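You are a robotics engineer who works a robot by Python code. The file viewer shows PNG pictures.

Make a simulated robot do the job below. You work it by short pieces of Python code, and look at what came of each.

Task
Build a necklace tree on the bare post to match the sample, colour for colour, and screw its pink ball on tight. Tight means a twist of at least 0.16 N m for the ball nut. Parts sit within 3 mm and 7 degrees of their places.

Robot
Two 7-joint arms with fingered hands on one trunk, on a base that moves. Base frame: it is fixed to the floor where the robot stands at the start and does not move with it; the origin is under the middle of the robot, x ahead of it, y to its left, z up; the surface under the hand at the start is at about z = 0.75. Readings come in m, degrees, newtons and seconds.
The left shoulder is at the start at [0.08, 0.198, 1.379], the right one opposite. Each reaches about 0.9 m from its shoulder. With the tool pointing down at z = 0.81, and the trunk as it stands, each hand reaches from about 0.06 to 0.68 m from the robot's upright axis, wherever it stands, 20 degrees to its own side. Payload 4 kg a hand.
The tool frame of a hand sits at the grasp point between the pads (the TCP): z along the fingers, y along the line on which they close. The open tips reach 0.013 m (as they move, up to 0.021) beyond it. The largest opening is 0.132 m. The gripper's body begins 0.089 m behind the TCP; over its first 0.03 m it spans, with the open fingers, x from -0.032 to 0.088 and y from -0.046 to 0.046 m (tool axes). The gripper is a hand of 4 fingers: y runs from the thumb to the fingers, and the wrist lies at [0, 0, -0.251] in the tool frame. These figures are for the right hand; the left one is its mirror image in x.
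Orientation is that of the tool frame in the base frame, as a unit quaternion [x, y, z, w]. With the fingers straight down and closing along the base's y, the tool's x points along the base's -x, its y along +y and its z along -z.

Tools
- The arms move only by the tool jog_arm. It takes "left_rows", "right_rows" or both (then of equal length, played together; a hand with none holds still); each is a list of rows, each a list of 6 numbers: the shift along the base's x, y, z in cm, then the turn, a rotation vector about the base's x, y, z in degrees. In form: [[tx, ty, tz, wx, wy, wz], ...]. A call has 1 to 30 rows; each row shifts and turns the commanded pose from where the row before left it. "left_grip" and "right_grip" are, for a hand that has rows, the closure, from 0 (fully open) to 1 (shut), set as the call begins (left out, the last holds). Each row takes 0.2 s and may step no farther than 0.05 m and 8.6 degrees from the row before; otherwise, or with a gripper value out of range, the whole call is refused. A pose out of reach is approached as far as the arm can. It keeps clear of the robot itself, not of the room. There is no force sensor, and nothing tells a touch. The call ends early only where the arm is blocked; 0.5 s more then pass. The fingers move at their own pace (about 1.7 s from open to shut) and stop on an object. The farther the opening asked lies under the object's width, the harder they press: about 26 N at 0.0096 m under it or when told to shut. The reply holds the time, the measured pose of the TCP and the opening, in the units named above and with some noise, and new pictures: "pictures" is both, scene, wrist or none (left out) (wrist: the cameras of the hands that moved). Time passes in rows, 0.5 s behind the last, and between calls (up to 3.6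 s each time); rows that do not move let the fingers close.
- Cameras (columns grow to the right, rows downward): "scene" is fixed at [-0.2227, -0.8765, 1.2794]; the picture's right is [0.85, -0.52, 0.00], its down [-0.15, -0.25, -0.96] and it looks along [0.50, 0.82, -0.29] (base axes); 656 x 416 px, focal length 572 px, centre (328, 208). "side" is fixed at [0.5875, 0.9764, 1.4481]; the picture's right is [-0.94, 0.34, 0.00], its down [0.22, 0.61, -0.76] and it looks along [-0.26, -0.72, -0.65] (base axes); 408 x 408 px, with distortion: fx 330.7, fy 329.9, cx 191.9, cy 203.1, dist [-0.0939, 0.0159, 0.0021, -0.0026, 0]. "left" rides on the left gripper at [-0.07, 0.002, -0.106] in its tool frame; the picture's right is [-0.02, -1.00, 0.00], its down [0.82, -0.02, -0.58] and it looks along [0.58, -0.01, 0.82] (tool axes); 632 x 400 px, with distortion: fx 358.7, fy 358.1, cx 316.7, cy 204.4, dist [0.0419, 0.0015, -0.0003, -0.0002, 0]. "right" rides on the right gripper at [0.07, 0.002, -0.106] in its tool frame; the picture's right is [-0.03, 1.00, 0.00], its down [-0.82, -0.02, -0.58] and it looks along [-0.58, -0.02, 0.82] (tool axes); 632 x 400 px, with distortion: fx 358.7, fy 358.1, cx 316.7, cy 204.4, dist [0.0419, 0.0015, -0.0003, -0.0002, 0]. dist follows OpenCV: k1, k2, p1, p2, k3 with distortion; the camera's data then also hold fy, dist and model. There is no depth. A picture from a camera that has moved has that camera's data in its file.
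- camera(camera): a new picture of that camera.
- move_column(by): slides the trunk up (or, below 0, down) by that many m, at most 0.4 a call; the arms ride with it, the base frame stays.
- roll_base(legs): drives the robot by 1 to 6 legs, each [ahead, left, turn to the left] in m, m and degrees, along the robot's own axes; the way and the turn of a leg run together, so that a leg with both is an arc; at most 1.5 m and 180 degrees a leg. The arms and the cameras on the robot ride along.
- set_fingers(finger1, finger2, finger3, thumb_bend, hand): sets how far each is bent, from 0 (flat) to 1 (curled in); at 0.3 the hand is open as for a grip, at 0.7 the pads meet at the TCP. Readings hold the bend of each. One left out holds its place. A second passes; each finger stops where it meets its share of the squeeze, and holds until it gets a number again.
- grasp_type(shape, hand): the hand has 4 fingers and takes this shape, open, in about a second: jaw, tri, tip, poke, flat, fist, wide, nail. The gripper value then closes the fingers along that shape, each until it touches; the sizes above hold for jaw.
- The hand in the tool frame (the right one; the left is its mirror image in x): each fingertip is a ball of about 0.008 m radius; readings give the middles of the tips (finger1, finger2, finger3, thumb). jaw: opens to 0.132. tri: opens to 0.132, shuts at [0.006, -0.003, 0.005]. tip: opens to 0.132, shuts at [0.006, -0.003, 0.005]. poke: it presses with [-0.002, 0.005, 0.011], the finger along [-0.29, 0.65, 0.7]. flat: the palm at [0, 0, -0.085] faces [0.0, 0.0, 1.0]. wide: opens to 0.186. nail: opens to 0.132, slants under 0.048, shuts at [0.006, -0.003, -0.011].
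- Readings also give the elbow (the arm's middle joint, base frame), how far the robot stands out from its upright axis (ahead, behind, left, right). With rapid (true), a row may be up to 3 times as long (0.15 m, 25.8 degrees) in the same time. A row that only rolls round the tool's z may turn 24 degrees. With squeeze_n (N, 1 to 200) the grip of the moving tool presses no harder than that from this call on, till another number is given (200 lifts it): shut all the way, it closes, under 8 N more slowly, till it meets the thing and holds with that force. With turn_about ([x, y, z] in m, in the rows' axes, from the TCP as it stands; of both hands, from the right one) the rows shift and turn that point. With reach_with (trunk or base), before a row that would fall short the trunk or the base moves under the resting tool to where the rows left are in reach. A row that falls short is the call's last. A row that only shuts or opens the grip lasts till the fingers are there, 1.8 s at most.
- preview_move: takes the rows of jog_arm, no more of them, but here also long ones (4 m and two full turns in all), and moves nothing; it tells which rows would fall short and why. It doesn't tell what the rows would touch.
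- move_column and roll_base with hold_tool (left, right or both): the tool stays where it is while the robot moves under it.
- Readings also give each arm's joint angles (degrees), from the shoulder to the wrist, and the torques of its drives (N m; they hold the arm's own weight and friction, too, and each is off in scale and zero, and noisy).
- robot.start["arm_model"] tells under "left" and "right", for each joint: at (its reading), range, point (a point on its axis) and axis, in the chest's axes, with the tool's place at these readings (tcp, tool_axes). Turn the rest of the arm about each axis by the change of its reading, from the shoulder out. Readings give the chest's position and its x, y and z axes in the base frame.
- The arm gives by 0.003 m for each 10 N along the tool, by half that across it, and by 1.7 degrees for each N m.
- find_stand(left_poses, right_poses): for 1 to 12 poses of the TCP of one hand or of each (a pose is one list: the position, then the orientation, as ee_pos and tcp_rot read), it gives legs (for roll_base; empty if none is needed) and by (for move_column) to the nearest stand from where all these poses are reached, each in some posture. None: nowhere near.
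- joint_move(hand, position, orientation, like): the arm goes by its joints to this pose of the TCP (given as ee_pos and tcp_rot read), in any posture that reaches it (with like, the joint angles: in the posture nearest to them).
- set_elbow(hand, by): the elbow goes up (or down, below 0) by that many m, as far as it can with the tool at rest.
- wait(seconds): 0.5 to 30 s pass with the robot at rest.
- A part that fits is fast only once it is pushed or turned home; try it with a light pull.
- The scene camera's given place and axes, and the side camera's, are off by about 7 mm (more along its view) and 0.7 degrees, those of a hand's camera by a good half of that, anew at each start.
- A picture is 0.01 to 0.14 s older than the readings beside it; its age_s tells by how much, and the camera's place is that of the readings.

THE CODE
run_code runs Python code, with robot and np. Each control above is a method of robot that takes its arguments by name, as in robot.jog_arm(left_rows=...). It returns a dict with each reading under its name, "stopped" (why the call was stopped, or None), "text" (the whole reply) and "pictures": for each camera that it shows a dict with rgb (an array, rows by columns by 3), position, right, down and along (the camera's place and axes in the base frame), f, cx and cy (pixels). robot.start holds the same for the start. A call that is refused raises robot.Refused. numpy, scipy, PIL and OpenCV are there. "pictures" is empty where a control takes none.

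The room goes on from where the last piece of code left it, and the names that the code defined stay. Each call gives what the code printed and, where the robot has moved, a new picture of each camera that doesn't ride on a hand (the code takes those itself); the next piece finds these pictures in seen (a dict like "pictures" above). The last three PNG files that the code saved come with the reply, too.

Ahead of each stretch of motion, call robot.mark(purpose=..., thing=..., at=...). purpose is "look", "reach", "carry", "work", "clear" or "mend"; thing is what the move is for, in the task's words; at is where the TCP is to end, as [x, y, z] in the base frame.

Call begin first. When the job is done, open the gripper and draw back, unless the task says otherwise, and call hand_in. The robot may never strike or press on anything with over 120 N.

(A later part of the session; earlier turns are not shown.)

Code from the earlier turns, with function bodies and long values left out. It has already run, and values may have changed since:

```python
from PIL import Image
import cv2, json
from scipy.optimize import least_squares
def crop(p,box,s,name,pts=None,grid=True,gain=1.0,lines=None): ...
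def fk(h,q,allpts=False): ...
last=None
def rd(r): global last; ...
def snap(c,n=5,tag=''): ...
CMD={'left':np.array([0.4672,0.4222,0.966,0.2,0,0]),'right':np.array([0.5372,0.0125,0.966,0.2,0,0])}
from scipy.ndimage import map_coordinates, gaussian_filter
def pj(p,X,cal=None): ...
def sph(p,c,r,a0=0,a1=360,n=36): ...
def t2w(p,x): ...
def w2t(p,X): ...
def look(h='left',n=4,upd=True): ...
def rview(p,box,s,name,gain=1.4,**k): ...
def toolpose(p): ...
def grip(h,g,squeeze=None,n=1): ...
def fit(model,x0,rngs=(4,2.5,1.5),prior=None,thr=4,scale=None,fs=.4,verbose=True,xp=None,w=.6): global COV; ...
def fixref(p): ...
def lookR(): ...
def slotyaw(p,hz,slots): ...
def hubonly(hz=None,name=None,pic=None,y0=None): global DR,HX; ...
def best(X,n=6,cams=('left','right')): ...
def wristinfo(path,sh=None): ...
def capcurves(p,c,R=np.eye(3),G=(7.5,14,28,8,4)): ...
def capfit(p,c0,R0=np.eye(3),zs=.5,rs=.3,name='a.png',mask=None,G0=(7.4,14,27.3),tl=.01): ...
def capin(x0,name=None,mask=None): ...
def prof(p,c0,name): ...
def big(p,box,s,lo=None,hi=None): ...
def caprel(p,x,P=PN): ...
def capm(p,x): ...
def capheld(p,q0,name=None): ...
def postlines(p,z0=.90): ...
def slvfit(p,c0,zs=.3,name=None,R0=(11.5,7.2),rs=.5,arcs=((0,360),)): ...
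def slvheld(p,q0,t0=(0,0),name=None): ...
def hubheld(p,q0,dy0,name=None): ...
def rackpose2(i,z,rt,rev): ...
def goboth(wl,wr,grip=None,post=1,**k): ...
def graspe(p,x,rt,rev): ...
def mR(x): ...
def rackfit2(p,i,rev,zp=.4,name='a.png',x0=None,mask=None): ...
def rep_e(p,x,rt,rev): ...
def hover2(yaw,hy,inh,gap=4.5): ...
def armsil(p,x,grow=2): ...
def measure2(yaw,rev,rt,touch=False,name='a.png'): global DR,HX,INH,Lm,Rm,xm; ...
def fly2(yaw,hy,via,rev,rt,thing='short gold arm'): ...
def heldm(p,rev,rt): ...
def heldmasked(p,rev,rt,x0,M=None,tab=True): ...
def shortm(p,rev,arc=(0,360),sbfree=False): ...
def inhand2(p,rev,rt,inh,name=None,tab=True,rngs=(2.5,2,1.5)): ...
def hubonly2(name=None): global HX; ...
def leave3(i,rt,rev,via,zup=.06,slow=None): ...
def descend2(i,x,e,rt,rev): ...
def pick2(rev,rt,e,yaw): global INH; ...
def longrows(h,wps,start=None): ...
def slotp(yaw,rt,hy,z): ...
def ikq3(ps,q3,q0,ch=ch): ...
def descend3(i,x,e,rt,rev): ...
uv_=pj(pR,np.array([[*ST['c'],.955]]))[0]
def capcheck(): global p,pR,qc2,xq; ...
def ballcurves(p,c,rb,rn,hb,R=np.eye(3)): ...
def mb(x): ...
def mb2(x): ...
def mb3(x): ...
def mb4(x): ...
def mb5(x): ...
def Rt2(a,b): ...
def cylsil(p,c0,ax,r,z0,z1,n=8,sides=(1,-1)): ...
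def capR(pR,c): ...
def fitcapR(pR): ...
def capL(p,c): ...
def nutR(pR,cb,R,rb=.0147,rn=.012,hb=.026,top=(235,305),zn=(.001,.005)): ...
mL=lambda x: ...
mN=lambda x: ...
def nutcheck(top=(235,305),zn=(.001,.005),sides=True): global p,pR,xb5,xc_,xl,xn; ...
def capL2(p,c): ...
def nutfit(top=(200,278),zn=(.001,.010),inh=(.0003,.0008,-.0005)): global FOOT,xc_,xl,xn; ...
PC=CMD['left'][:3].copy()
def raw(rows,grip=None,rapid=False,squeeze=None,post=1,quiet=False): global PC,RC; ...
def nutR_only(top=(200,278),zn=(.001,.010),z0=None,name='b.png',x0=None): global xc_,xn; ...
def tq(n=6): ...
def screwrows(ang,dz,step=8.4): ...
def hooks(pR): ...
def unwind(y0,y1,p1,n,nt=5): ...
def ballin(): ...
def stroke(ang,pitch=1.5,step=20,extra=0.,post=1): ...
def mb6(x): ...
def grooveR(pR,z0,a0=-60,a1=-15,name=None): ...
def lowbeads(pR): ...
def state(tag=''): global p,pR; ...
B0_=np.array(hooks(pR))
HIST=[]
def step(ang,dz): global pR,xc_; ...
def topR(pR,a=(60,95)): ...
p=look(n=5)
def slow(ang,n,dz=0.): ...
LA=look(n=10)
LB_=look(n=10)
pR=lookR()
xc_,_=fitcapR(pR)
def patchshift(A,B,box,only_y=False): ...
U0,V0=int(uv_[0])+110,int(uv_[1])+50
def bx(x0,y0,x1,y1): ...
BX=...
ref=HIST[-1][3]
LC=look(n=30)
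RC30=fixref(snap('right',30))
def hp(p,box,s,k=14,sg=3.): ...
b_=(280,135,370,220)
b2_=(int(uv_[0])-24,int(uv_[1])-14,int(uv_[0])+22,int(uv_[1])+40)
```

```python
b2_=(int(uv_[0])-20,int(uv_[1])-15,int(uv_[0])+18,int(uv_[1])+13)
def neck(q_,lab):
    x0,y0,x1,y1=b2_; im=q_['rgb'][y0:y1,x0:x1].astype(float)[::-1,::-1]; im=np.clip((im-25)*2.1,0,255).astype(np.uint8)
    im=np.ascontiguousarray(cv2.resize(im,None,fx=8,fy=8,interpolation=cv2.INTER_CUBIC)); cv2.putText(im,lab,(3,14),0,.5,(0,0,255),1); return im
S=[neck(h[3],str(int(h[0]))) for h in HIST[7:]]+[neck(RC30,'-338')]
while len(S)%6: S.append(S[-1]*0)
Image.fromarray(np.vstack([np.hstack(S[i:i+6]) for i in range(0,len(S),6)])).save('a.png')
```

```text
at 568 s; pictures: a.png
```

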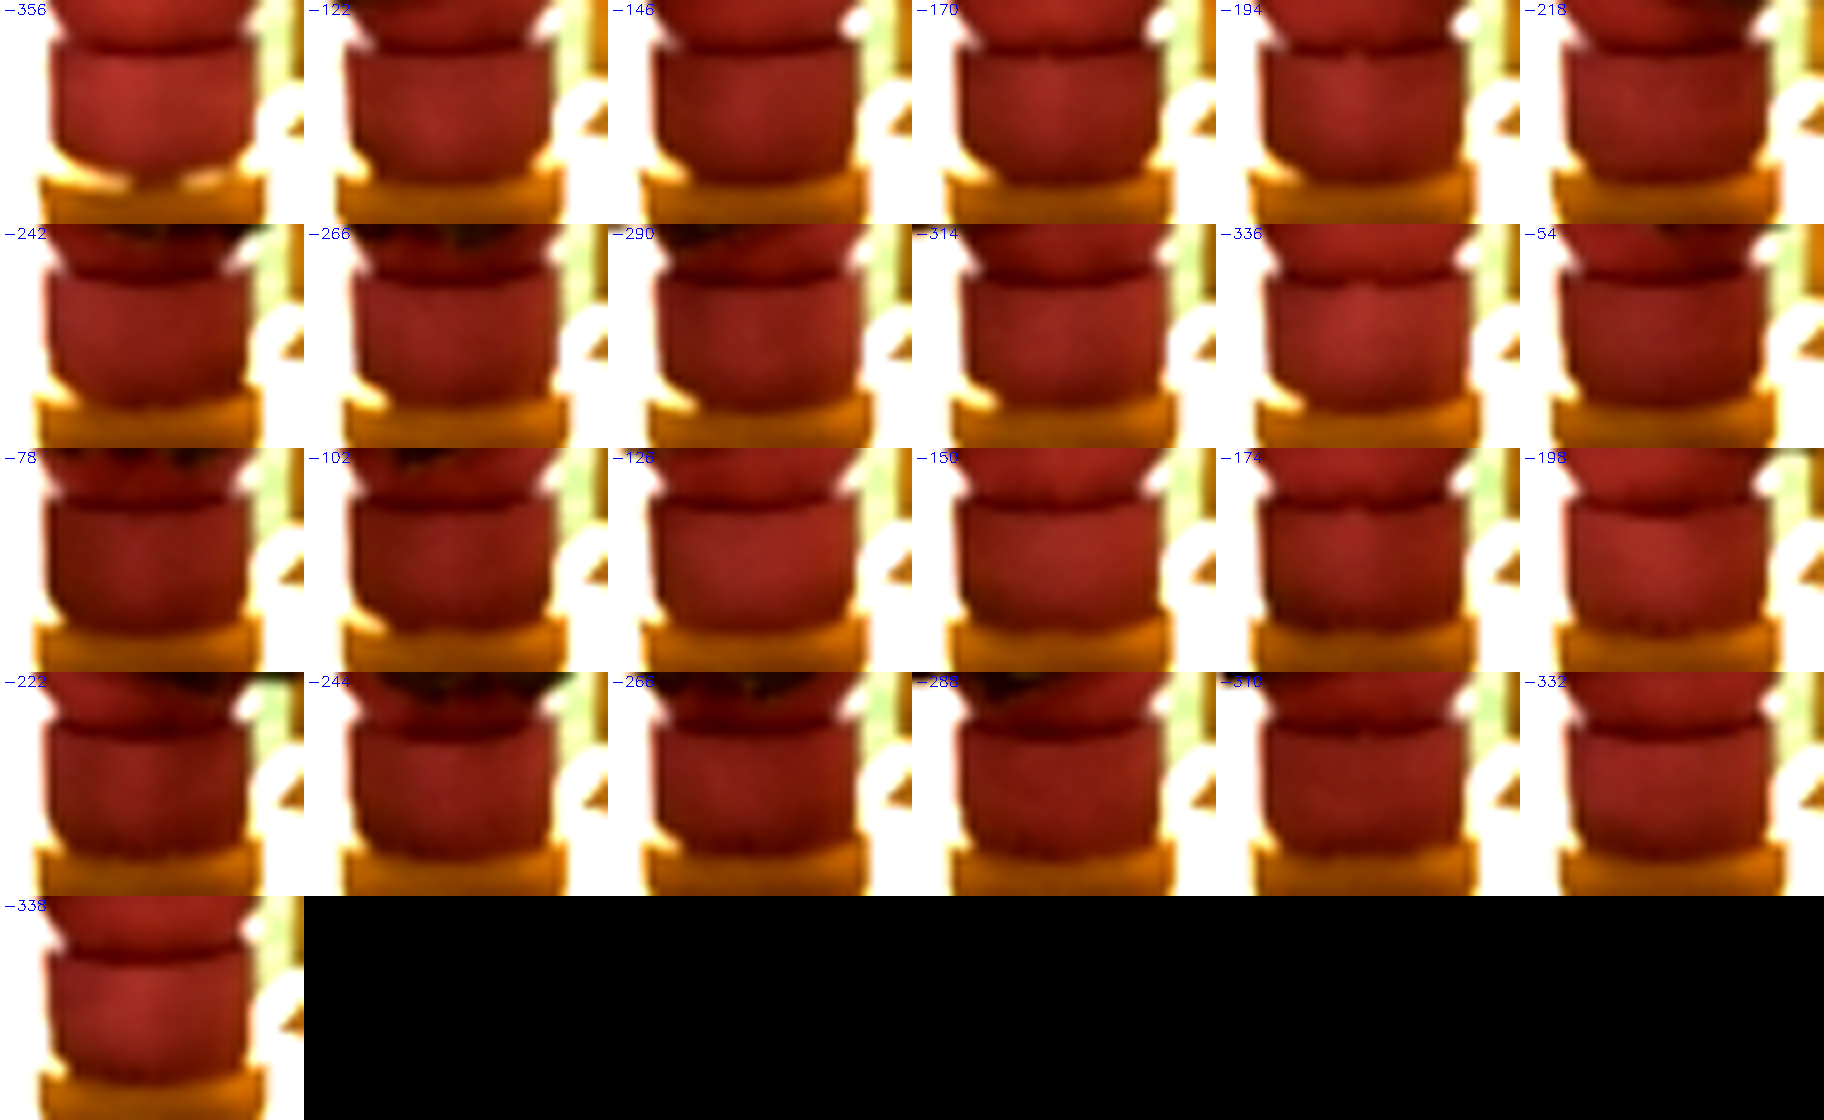

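```python
r=raw([[0,0,-1.0,0,0,-2.]]*4,grip=1.0,squeeze=200,post=0); CMD['left']=np.r_[PC,CMD['left'][3]-8,0,0]; print(r['left_fingertips'])
slow(-6,2); state('full squeeze'); _=crop(p,(250,90,400,250),5,'a.png',gain=1.4)
```

```text
t 569.0 pos [0.5347, -0.1586, 0.9814] cmd [ 0.5328 -0.1592  0.9761] q [-32.1, 39.2, 18.2, 59.0, 68.2, -157.7, -155.3] 
 tq [1.01, 13.39, 5.9, 2.72, -0.19, -0.27, -0.07] w 0.0001 None
[[-0.0183, 0.0054, 0.0052], [0.018, 0.0031, 0.0039], [0.0177, -0.0057, 0.0049], [-0.0185, -0.0035, 0.0043]]
t 569.6 yaw -352.0 z 0.9812 q7 -160.9 tq [0.56, 12.42, 5.45, 2.68, -0.05, -0.09, -0.17] [[-0.0183, 0.0054, 0.0052], [0.018, 0.0031, 0.0039], [0.0177, -0.0057, 0.0049], [-0.0185, -0.0035, 0.0043]]
full squeeze cap [1.71 1.97] beads [ 22.8 146.6 207.8 265.4 329. ] ball in tool [-0.2  1.5  9.2]
at 570 s; pictures: scene, side, a.png
```

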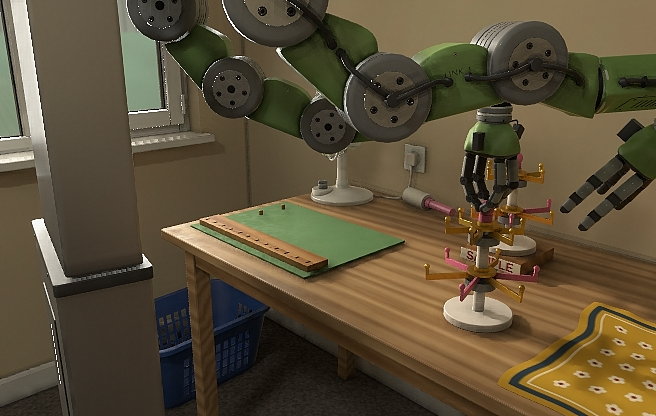

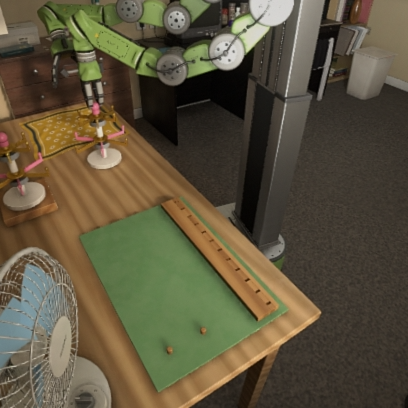

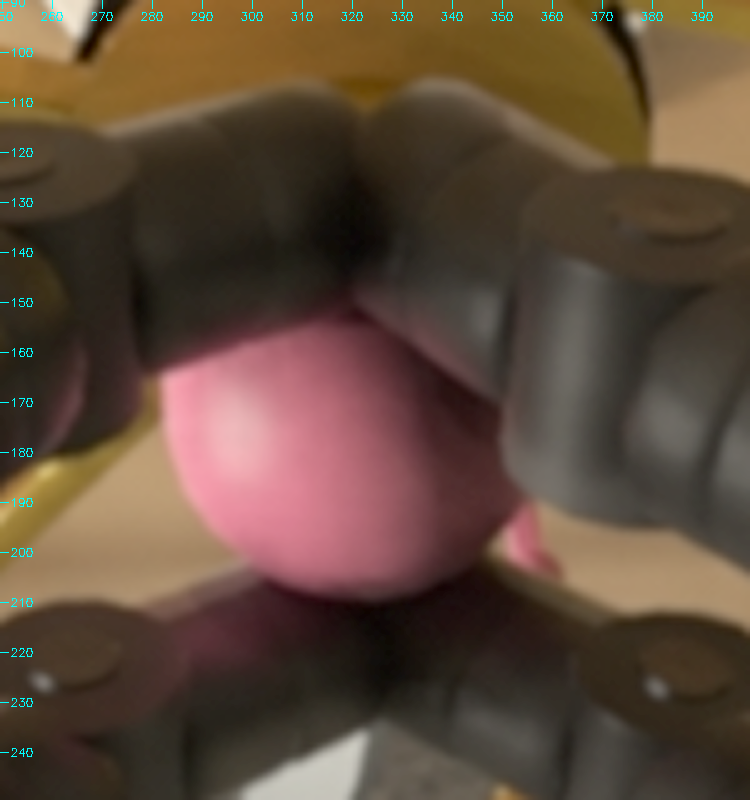

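```python
for k in range(3):
    r=rd(robot.wait(seconds=.5)); print(r['time_s'],r['left_joint torques'],r['left_ee_pos'],r['left_joint angles'][4:])
print(r["left joints allow a turn about the tool's z of"])
```

```text
570.1 [0.55, 12.43, 5.82, 2.63, -0.14, -0.15, -0.1] [0.5344, -0.1585, 0.9812] [68.5, -158.1, -160.9]
570.6 [0.27, 12.59, 5.85, 2.47, -0.11, -0.16, -0.11] [0.5344, -0.1585, 0.9812] [68.5, -158.1, -160.9]
571.1 [0.74, 12.7, 5.89, 2.67, -0.13, -0.16, -0.17] [0.5344, -0.1585, 0.9812] [68.5, -158.1, -160.9]
Traceback (most recent call last):
  File "code259", line 3, in <module>
    print(r["left joints allow a turn about the tool's z of"])
          ~^^^^^^^^^^^^^^^^^^^^^^^^^^^^^^^^^^^^^^^^^^^^^^^^^^
KeyError: "left joints allow a turn about the tool's z of"
at 571 s; pictures: scene, side
```

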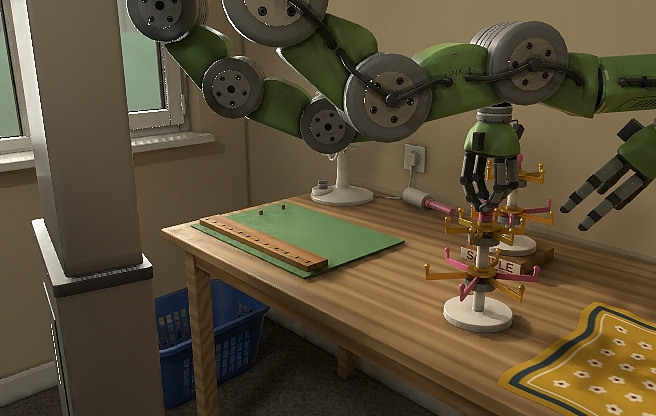

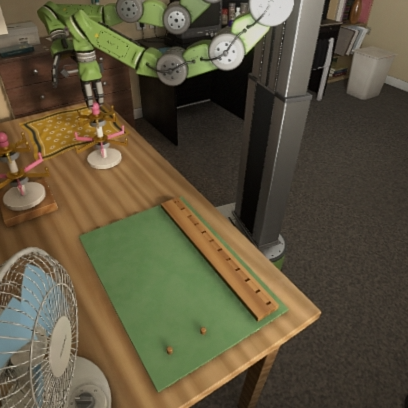

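```python
r=raw([[0,0,1.5,0,0,0]]*2,grip=.80,post=1); print(r['left_fingertips'])
y0=CMD['left'][3]; rows=unwind(y0,-120,[.5328,-.1592,.9803],12)
r=raw(rows,rapid=True); CMD['left']=np.r_[PC,-120,0,0]
p=look(n=5); pR=lookR(); q=ballin(); xc_,_=fitcapR(pR); print(xc_,np.round(np.array(hooks(pR))-B0_,1))
```

```text
t 572.2 pos [0.5352, -0.1586, 0.9806] cmd [ 0.5328 -0.1592  0.9791] q [-32.1, 38.8, 17.9, 60.2, 69.0, -158.6, -160.5] 
 tq [-0.1, 18.49, 10.26, 5.67, -0.08, -0.03, 0.03] w 0.0261 None
[[-0.0178, 0.0222, 0.0056], [0.0175, 0.0223, 0.0064], [0.0177, -0.0216, 0.0047], [-0.0173, -0.0206, 0.0044]]
tilt was [0. 0. 0.] max step 20.9
t 575.1 pos [0.5352, -0.1591, 0.9826] cmd [ 0.5328 -0.1592  0.9803] q [-32.0, 28.4, 59.0, 16.3, 47.2, -130.4, 49.5] 
 tq [0.45, 17.43, 10.73, 5.99, 0.13, -0.08, -0.08] w 0.0257 None
ball in tool [ 0.6  1.2 10.3] px [322.  170.6]
[0.7508 2.3511] [ 1.9 -0.8 -2.1 -2.2  6.2]
at 575 s; pictures: scene, side, a.png
```

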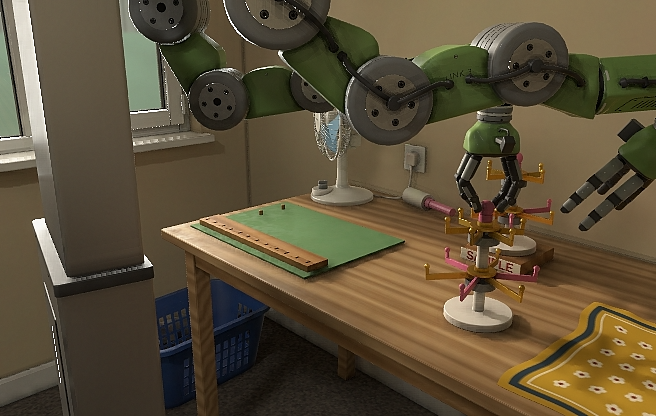

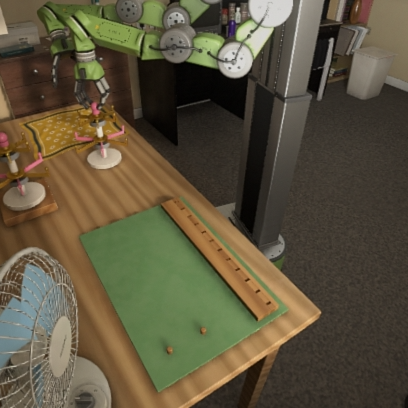

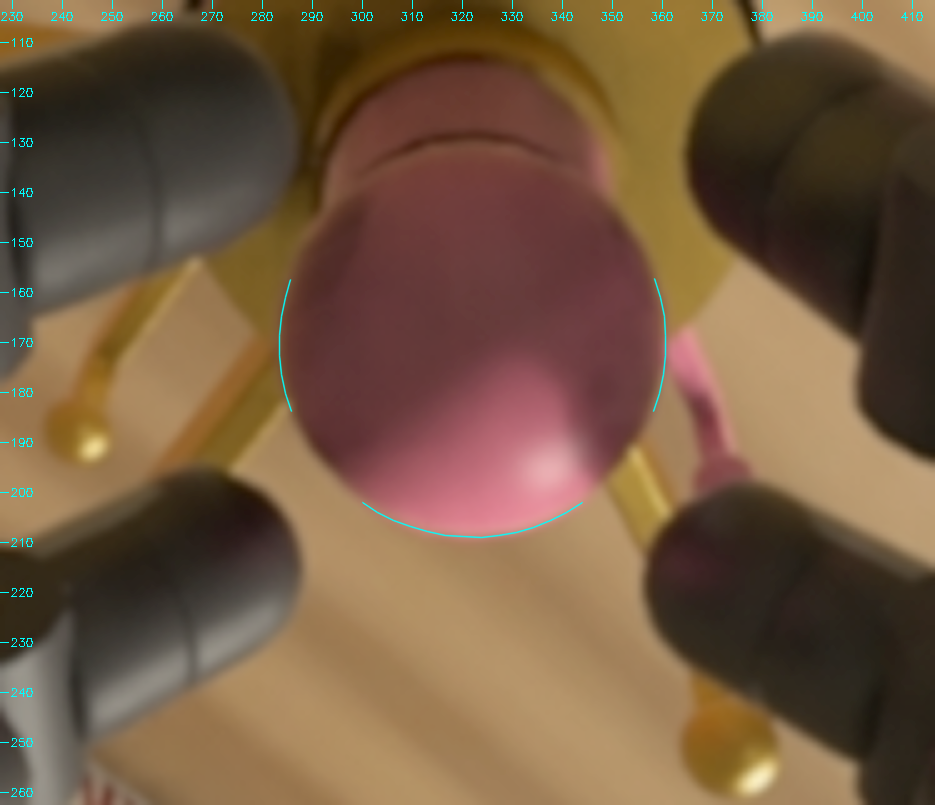

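```python
r=raw([[0,0,-1.1,0,0,0]]*2,post=0,quiet=True)
r=grip('left',1.0,squeeze=200); print(r['left_joint torques'],r['left_ee_pos'])
for k in range(4):
    t7=slow(-8,2,dz=-.5 if k<3 else 0)
    pR=lookR(); xc_,_=fitcapR(pR); b=np.array(hooks(pR))-B0_; print('   beads',b.round(1)); HIST.append((CMD['left'][3],last['left_joint torques'],b,pR))
    if t7<-.33 or b[3]<-5: break
state(); _=crop(p,(250,90,400,250),5,'a.png',gain=1.4)
```

```text
grip 0.0011 jaw [[-0.0179, 0.0066, 0.003], [0.018, 0.0049, 0.0027], [0.0183, -0.005, 0.003], [-0.0191, -0.0041, 0.0034]] None
[-0.61, 15.11, 9.6, 4.4, 0.33, 0.01, -0.01] [0.5344, -0.1585, 0.9807]
t 578.1 yaw -128.0 z 0.9808 q7 41.9 tq [-0.58, 15.17, 8.49, 4.34, 0.2, 0.21, -0.11] [[-0.0179, 0.0066, 0.003], [0.018, 0.0049, 0.0027], [0.0178, -0.0048, 0.0032], [-0.0191, -0.0041, 0.0034]]
   beads [ 2.6 -1.  -2.2 -2.1  5.8]
t 579.0 yaw -136.0 z 0.9813 q7 34.2 tq [-0.7, 14.37, 8.72, 4.06, 0.29, -0.04, -0.11] [[-0.0179, 0.0066, 0.003], [0.018, 0.0049, 0.0027], [0.0178, -0.0048, 0.0032], [-0.0191, -0.0041, 0.0034]]
   beads [ 2.6 -0.9 -2.2 -2.   5.8]
t 579.7 yaw -144.0 z 0.981 q7 26.6 tq [-0.61, 14.75, 8.3, 4.33, 0.33, -0.02, -0.14] [[-0.0179, 0.0066, 0.003], [0.018, 0.0049, 0.0027], [0.0178, -0.0048, 0.0032], [-0.0189, -0.0038, 0.0033]]
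   beads [ 2.7 -1.  -2.4 -2.   3.8]
t 580.4 yaw -152.0 z 0.9812 q7 19.3 tq [-0.35, 13.9, 8.65, 4.18, 0.46, -0.21, -0.1] [[-0.0179, 0.0066, 0.003], [0.018, 0.0049, 0.0027], [0.0178, -0.0048, 0.0032], [-0.0189, -0.0038, 0.0033]]
   beads [ 2.5 -0.9 -2.3 -2.   5.7]
 cap [1.09 2.31] beads [ 22.1 146.8 208.  265.4 329. ] ball in tool [0.5 0.6 9.4]
at 580 s; pictures: scene, side, a.png
```

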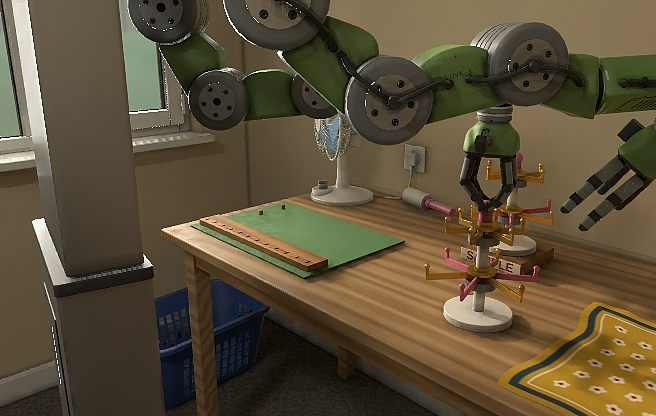

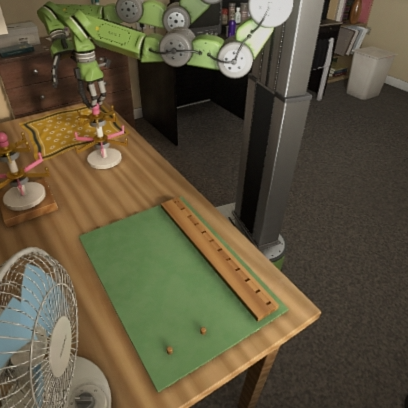

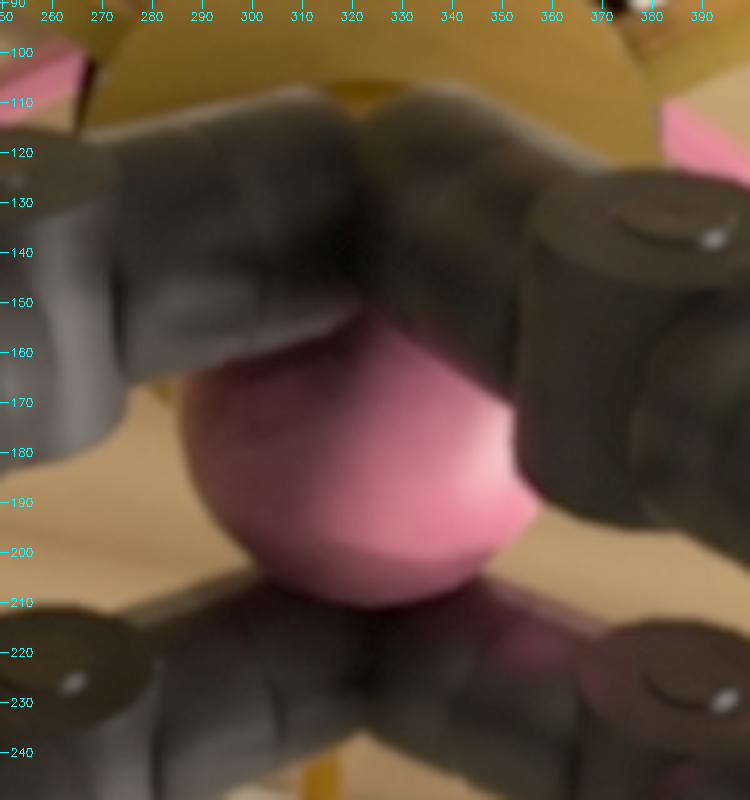

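```python
robot.mark(purpose="work",thing="pink ball: pinch it head-on to screw it tight",at=[.517,-.168,.977])
r=grip('left',.72); print(r['left_joint torques'],r['left_ee_pos'])
p=look(n=4); x=fit(mb6,t2w(p,np.array([.0003,.0007,.006]))*1000,rngs=(6,3,2),prior=[3,3,1.5],thr=2.5,verbose=False); q=w2t(p,x/1000)*1000; print('ball in tool',q.round(1),pj(p,x[None]/1000))
d=toolpose(p)[1]@(q-[18.3,.7,5.8]); d[2]=np.clip(d[2],-2,2); print(d)
r=raw([np.r_[d*k,0,0,0] for k in (.2,.3,.3,.2)])
p=look(n=5); pR=lookR()
def mb7(x):
    c=x[:3]/1000
    return [(p,sph(p,c,.01455,50,130,16)),(p,sph(p,c,.01455,250,290,8))]
x=fit(mb7,t2w(p,np.array([.0183,.0007,.0058]))*1000,rngs=(6,3,2),prior=[2,2,.7],thr=2.5,verbose=False); q=w2t(p,x/1000)*1000; print('ball in tool',q.round(1),r['left_fingertips'])
crop(p,(220,100,430,290),5,'a.png',gain=1.3,lines=[pj(p,sph(p,x/1000,.01455))]+[pj(p,sph(p,t2w(p,np.array(t_)+[.0003,.0007,0]),.008)) for t_ in r['left_fingertips']])
_=rview(pR,(int(uv_[0])-80,int(uv_[1])-60,int(uv_[0])+80,int(uv_[1])+70),7,'b.png')
```

```text
grip 0.0367 jaw [[-0.0175, 0.0267, 0.0048], [0.0179, 0.0267, 0.0047], [0.0185, -0.0266, 0.0046], [-0.0187, -0.0251, 0.0051]] None
[0.03, 17.73, 11.06, 5.51, 0.04, -0.06, -0.01] [0.5333, -0.1587, 0.9776]
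ball in tool [0.2 1.5 5.2] [[321.3118 176.6296]]
[-15.5082  -9.332    0.5772]
t 582.5 pos [0.5194, -0.1683, 0.9791] cmd [ 0.5173 -0.1685  0.9772] q [-33.7, 25.3, 58.6, 21.8, 49.6, -133.9, 21.5] 
 tq [0.1, 16.87, 11.25, 5.75, 0.08, -0.13, 0.01] w 0.0367 None
ball in tool [17.5 -0.   5.4] [[-0.0175, 0.0267, 0.0048], [0.0179, 0.0267, 0.0047], [0.0185, -0.0266, 0.0046], [-0.0187, -0.0251, 0.0051]]
at 583 s; pictures: scene, side, a.png, b.png
```

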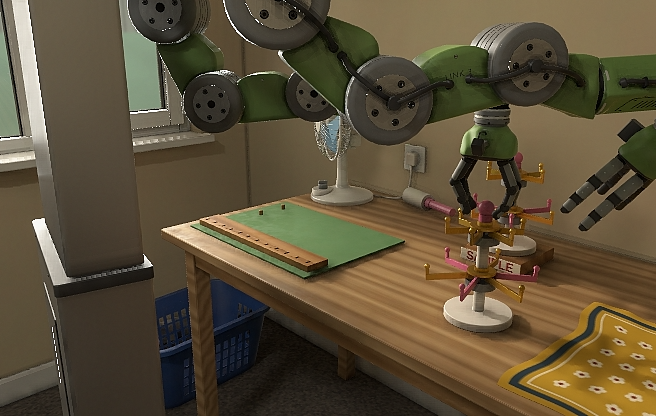

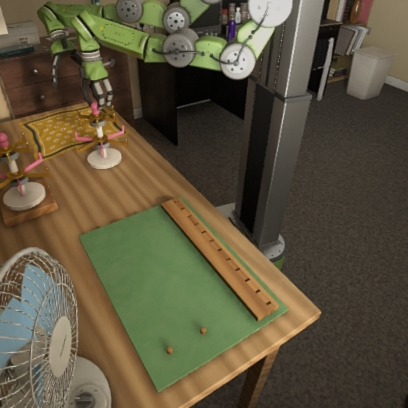

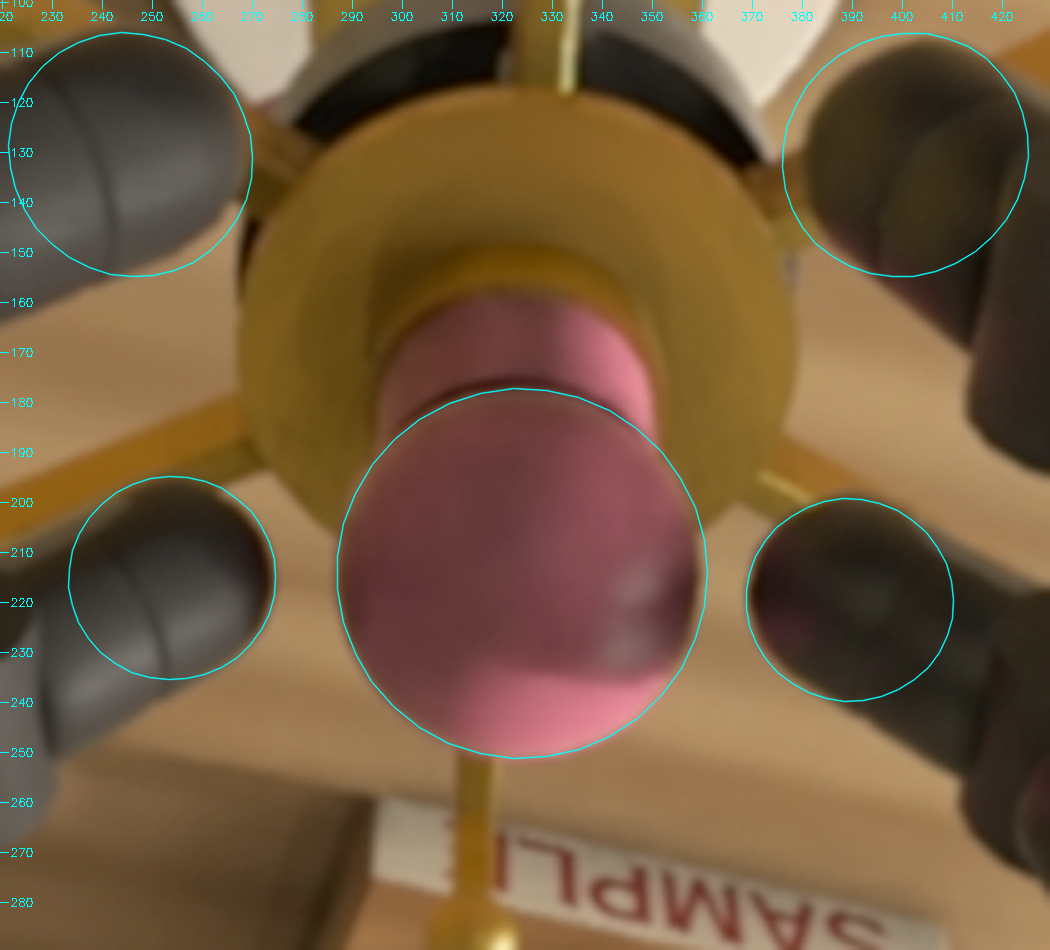

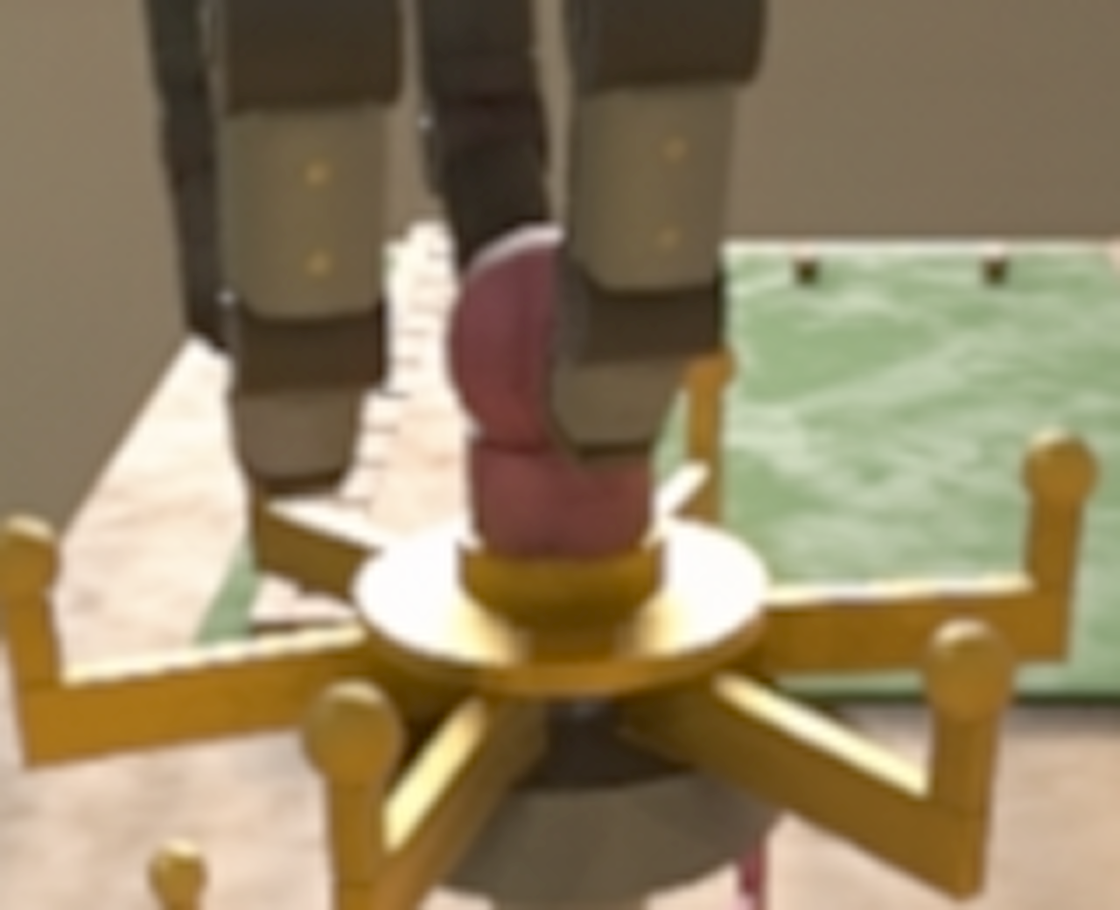

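```python
r=grip('left',1.0,squeeze=200); print(r['left_joint torques'],r['left_ee_pos'])
BIN=np.array([.018,0,.005])
LOWREF=pR
def lowshift(pR):
    a=patchshift(LOWREF,pR,bx(305,1055,385,1140)); b=patchshift(LOWREF,pR,bx(955,940,1035,1025)); c=patchshift(LOWREF,pR,bx(480,790,650,850)); return np.round([a[0]-c[0],b[0]-c[0]],1)
def twist(ang,dz=0.,step=3.):
    global pR,xc_
    r=raw(screwrows(ang,dz,step),post=0,quiet=True); CMD['left']=np.r_[PC,CMD['left'][3]+ang,0,0]
    pR=lookR(); xc_,_=fitcapR(pR); b=np.array(hooks(pR))-B0_; HIST.append((CMD['left'][3],r['left_joint torques'],b,pR))
    print('t',r['time_s'],'yaw',CMD['left'][3],'z',r['left_ee_pos'][2],'tq',r['left_joint torques'],'beads',b.round(1),'low px',lowshift(pR),'\n    ',r['left_fingertips']); return r['left_joint torques'][6],b
for k in range(3):
    t7,b=twist(-6,dz=-.7 if k<2 else 0)
    if t7<-.36 or b[3]<-5: break
p=look(n=4); crop(p,(220,100,430,290),5,'a.png',gain=1.3)
_=rview(pR,(int(uv_[0])-110,int(uv_[1])-190,int(uv_[0])+110,int(uv_[1])+50),5,'b.png')
```

```text
grip 0.0053 jaw [[-0.0178, 0.0071, 0.0055], [0.0181, 0.0171, 0.0036], [0.0179, -0.018, 0.0041], [-0.0197, -0.0031, 0.0043]] None
[0.58, 15.14, 9.03, 4.49, -0.13, -0.08, 0.05] [0.5184, -0.1684, 0.9816]
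t 588.5 yaw -158.0 z 0.9821 tq [0.36, 14.22, 8.19, 3.88, -0.04, -0.01, -0.08] beads [ 2.8 -1.1 -2.3 -2.1  5.9] low px [-0.  -0.1] 
     [[-0.0178, 0.0071, 0.0055], [0.0174, 0.0158, 0.0028], [0.0178, -0.0181, 0.0038], [-0.0197, -0.0031, 0.0043]]
t 589.3 yaw -164.0 z 0.9831 tq [0.26, 13.07, 7.29, 3.56, 0.13, 0.0, -0.13] beads [ 2.9 -1.2 -2.7 -2.2  3.9] low px [-0.2 -0.3] 
     [[-0.0178, 0.0071, 0.0055], [0.0174, 0.0158, 0.0028], [0.0178, -0.0181, 0.0038], [-0.0197, -0.0031, 0.0043]]
t 589.9 yaw -170.0 z 0.982 tq [0.96, 13.2, 7.04, 3.3, -0.21, -0.04, -0.21] beads [ 2.7 -1.2 -2.5 -2.1  3.8] low px [-0.3 -0.4] 
     [[-0.0178, 0.0071, 0.0055], [0.0181, 0.0153, 0.0033], [0.0178, -0.0181, 0.0038], [-0.0197, -0.0031, 0.0043]]
at 590 s; pictures: scene, side, a.png, b.png
```

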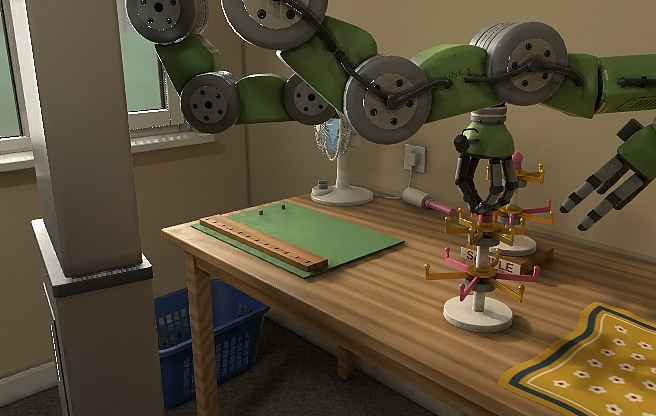

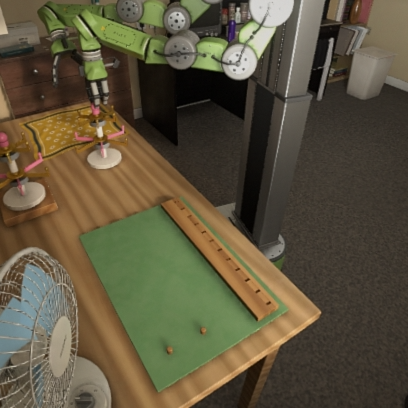

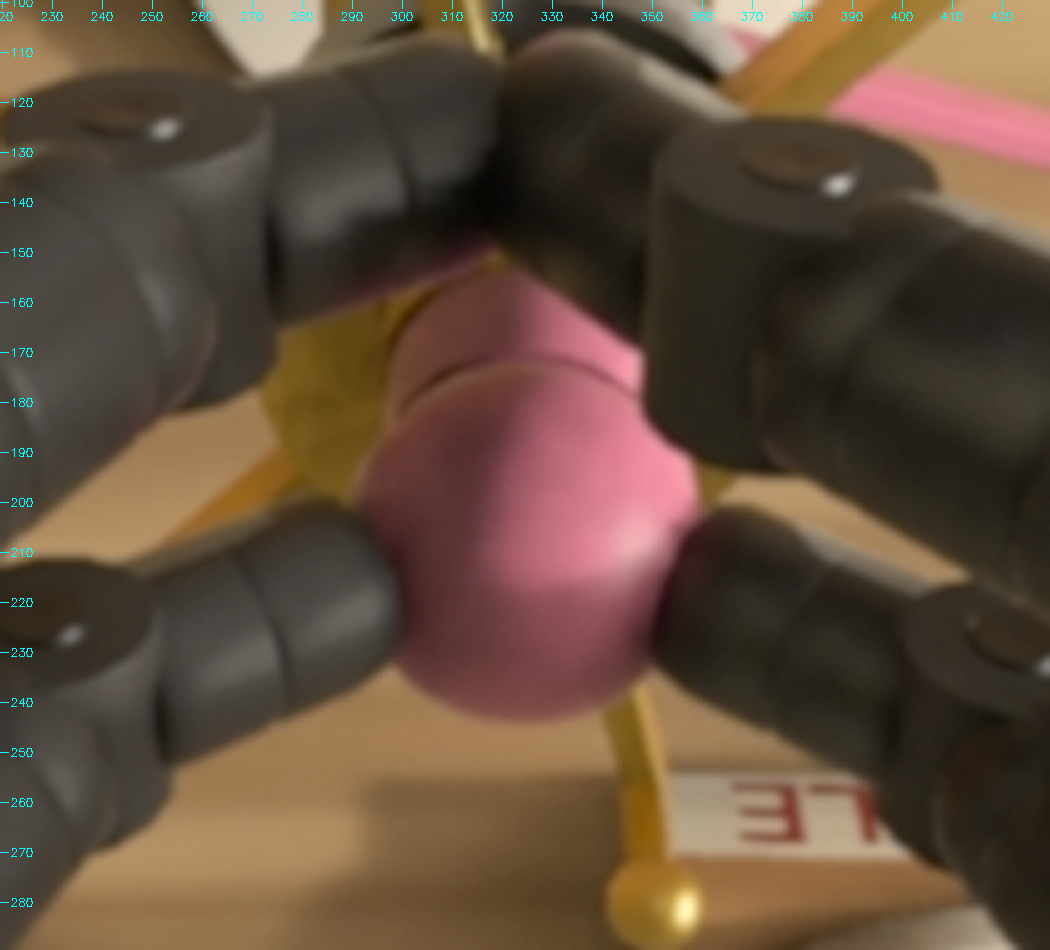

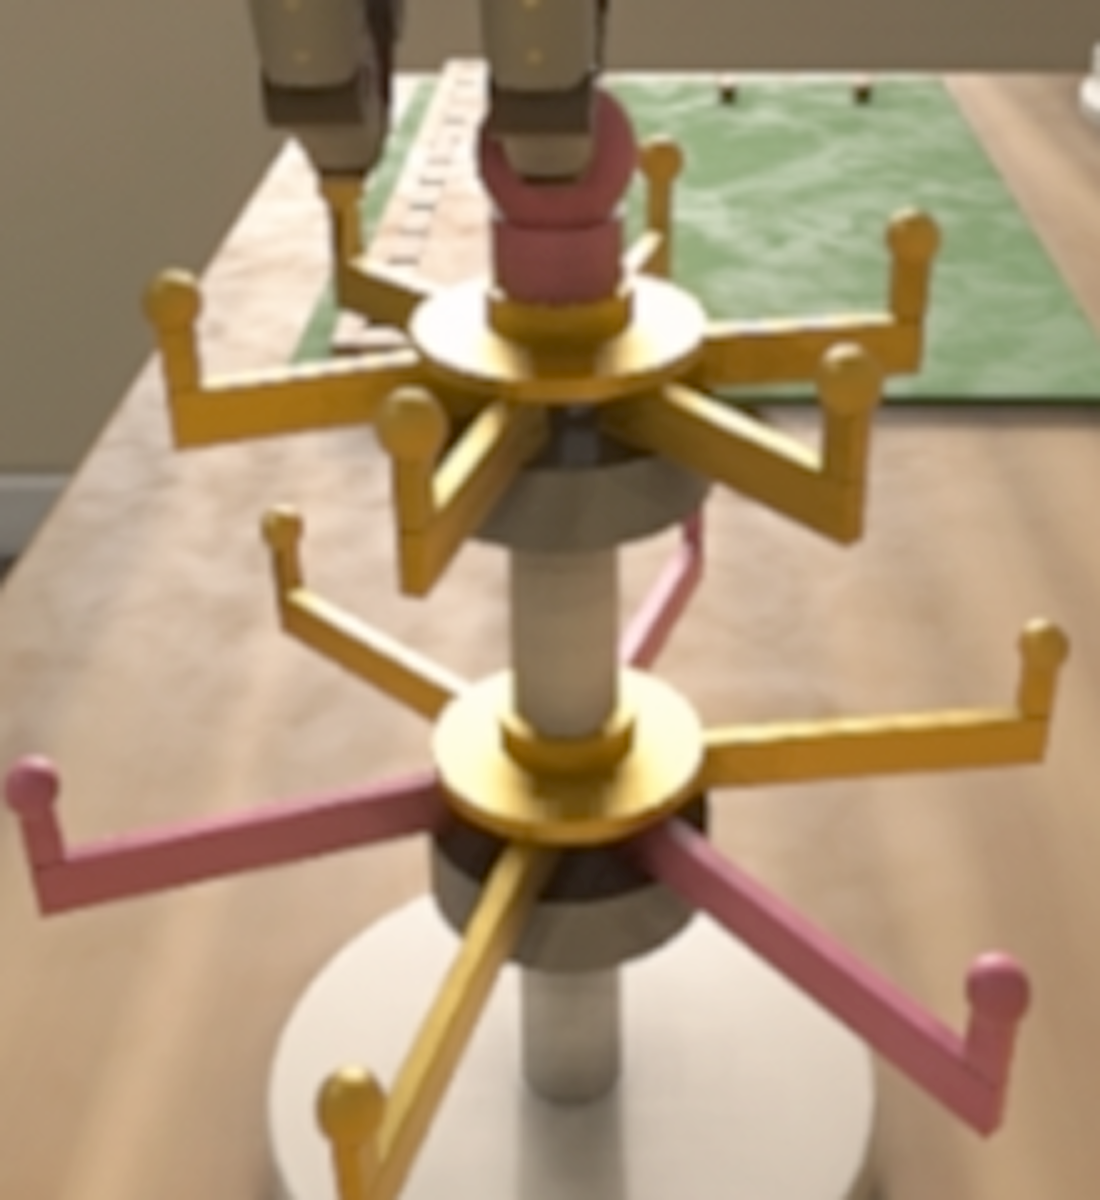

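```python
def wrench(T,q,T0=np.array([0,17.3,11.05,5.7,0.03,-.07,-.02])):
    pos,R_,pts,axs=fk('left',q,True); B=pos+R_@BIN
    J=np.array([np.r_[np.cross(a,B-p_),a[2]] for a,p_ in zip(axs,pts)])   # force at the ball, twist about the vertical
    w=1/np.array([.45,1.2,.5,.35,.12,.12,.03]); s=np.linalg.lstsq(J*w[:,None],(np.array(T)-T0)*w,rcond=None)[0]; return s.round(3)
print('hand on ball: Fx,Fy,Fz,twist',wrench(last['left_joint torques'],last['left_joint angles']))
for k in range(3):
    t7,b=twist(-5); s=wrench(last['left_joint torques'],last['left_joint angles']); print('     wrench',s)
    if s[3]<-.30 or b[3]<-5: break
p=look(n=4); _=crop(p,(220,100,430,290),5,'a.png',gain=1.3)
```

```text
hand on ball: Fx,Fy,Fz,twist [ 3.57  -0.173 -9.438 -0.175]
t 590.5 yaw -175.0 z 0.9827 tq [0.78, 13.06, 7.57, 3.7, -0.31, 0.06, -0.31] beads [ 3.1 -1.1 -2.5 -2.2  5.9] low px [-0.2 -0.3] 
     [[-0.0178, 0.0071, 0.0055], [0.0181, 0.0153, 0.0033], [0.0178, -0.0181, 0.0038], [-0.0197, -0.0031, 0.0043]]
     wrench [ 5.041 -0.748 -9.164 -0.268]
t 591.3 yaw -180.0 z 0.9823 tq [0.15, 11.8, 6.37, 2.68, 0.21, 0.0, -0.24] beads [ 3.2 -1.5 -2.6 -2.1  3.6] low px [ 0.1 -0. ] 
     [[-0.0178, 0.0071, 0.0055], [0.0191, 0.0165, 0.0028], [0.0178, -0.0181, 0.0038], [-0.0197, -0.0031, 0.0043]]
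     wrench [  1.453  -0.736 -10.383  -0.206]
t 592.0 yaw -185.0 z 0.9827 tq [-0.08, 12.01, 6.87, 2.32, 0.3, -0.22, -0.22] beads [ 2.7 -1.9 -2.6 -2.   5.7] low px [-0. -0.] 
     [[-0.0178, 0.0071, 0.0055], [0.0191, 0.0165, 0.0028], [0.0179, -0.0173, 0.0034], [-0.0197, -0.0031, 0.0043]]
     wrench [-0.905  0.163 -9.093 -0.2  ]
at 592 s; pictures: scene, side, a.png
```

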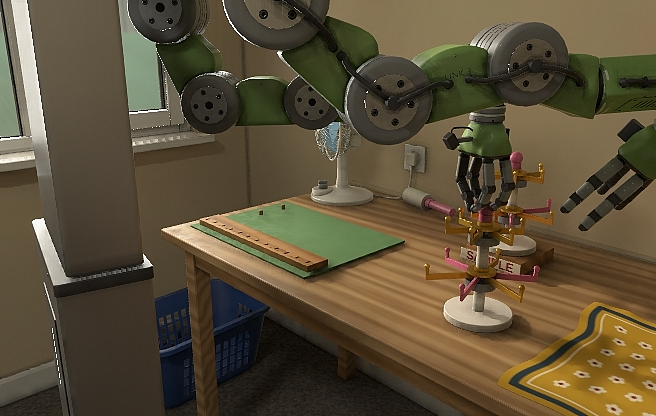

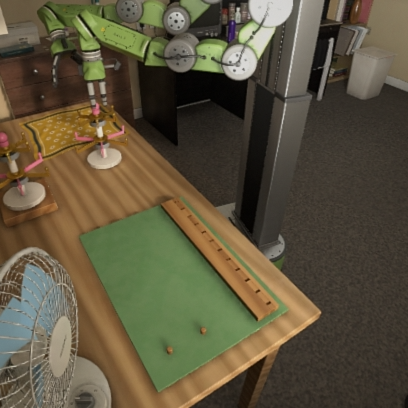

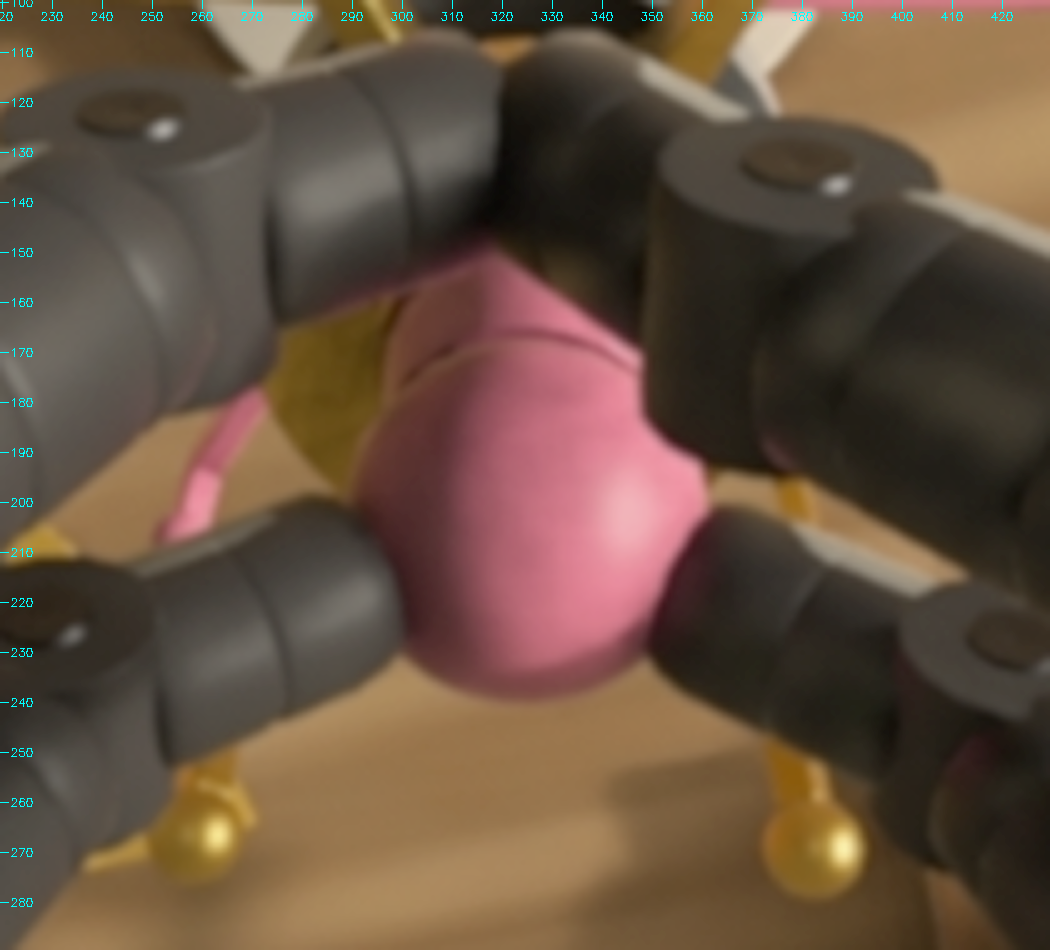

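```python
T=[]
for k in range(3):
    r=rd(robot.wait(seconds=.5)); T.append(r['left_joint torques'])
print(np.mean(T,0).round(3),wrench(np.mean(T,0),r['left_joint angles']),r['left_bend'],r['left_fingertips'])
r=rd(robot.set_fingers(finger2=.8,finger3=.8,hand='left')); print(r['time_s'],r['left_bend'],r['left_fingertips'],r['left_joint torques'],r['left_ee_pos'],r['left_shape'])
p=look(n=4); _=crop(p,(220,100,430,290),5,'a.png',gain=1.3)
```

```text
[-0.143 11.553  6.993  2.85   0.277 -0.303 -0.22 ] [-1.312  0.467 -8.125 -0.206] [0.71, 0.66, 0.65, 0.7] [[-0.0178, 0.0071, 0.0055], [0.0191, 0.0165, 0.0028], [0.0179, -0.0173, 0.0034], [-0.0197, -0.0031, 0.0043]]
594.4 [0.71, 0.66, 0.65, 0.7] [[-0.0178, 0.0071, 0.0055], [0.0191, 0.0165, 0.0028], [0.0176, -0.0178, 0.003], [-0.0197, -0.0031, 0.0043]] [-0.6, 11.1, 6.22, 2.29, 0.4, -0.15, -0.16] [0.5192, -0.159, 0.983] fingers
at 594 s; pictures: scene, side, a.png
```

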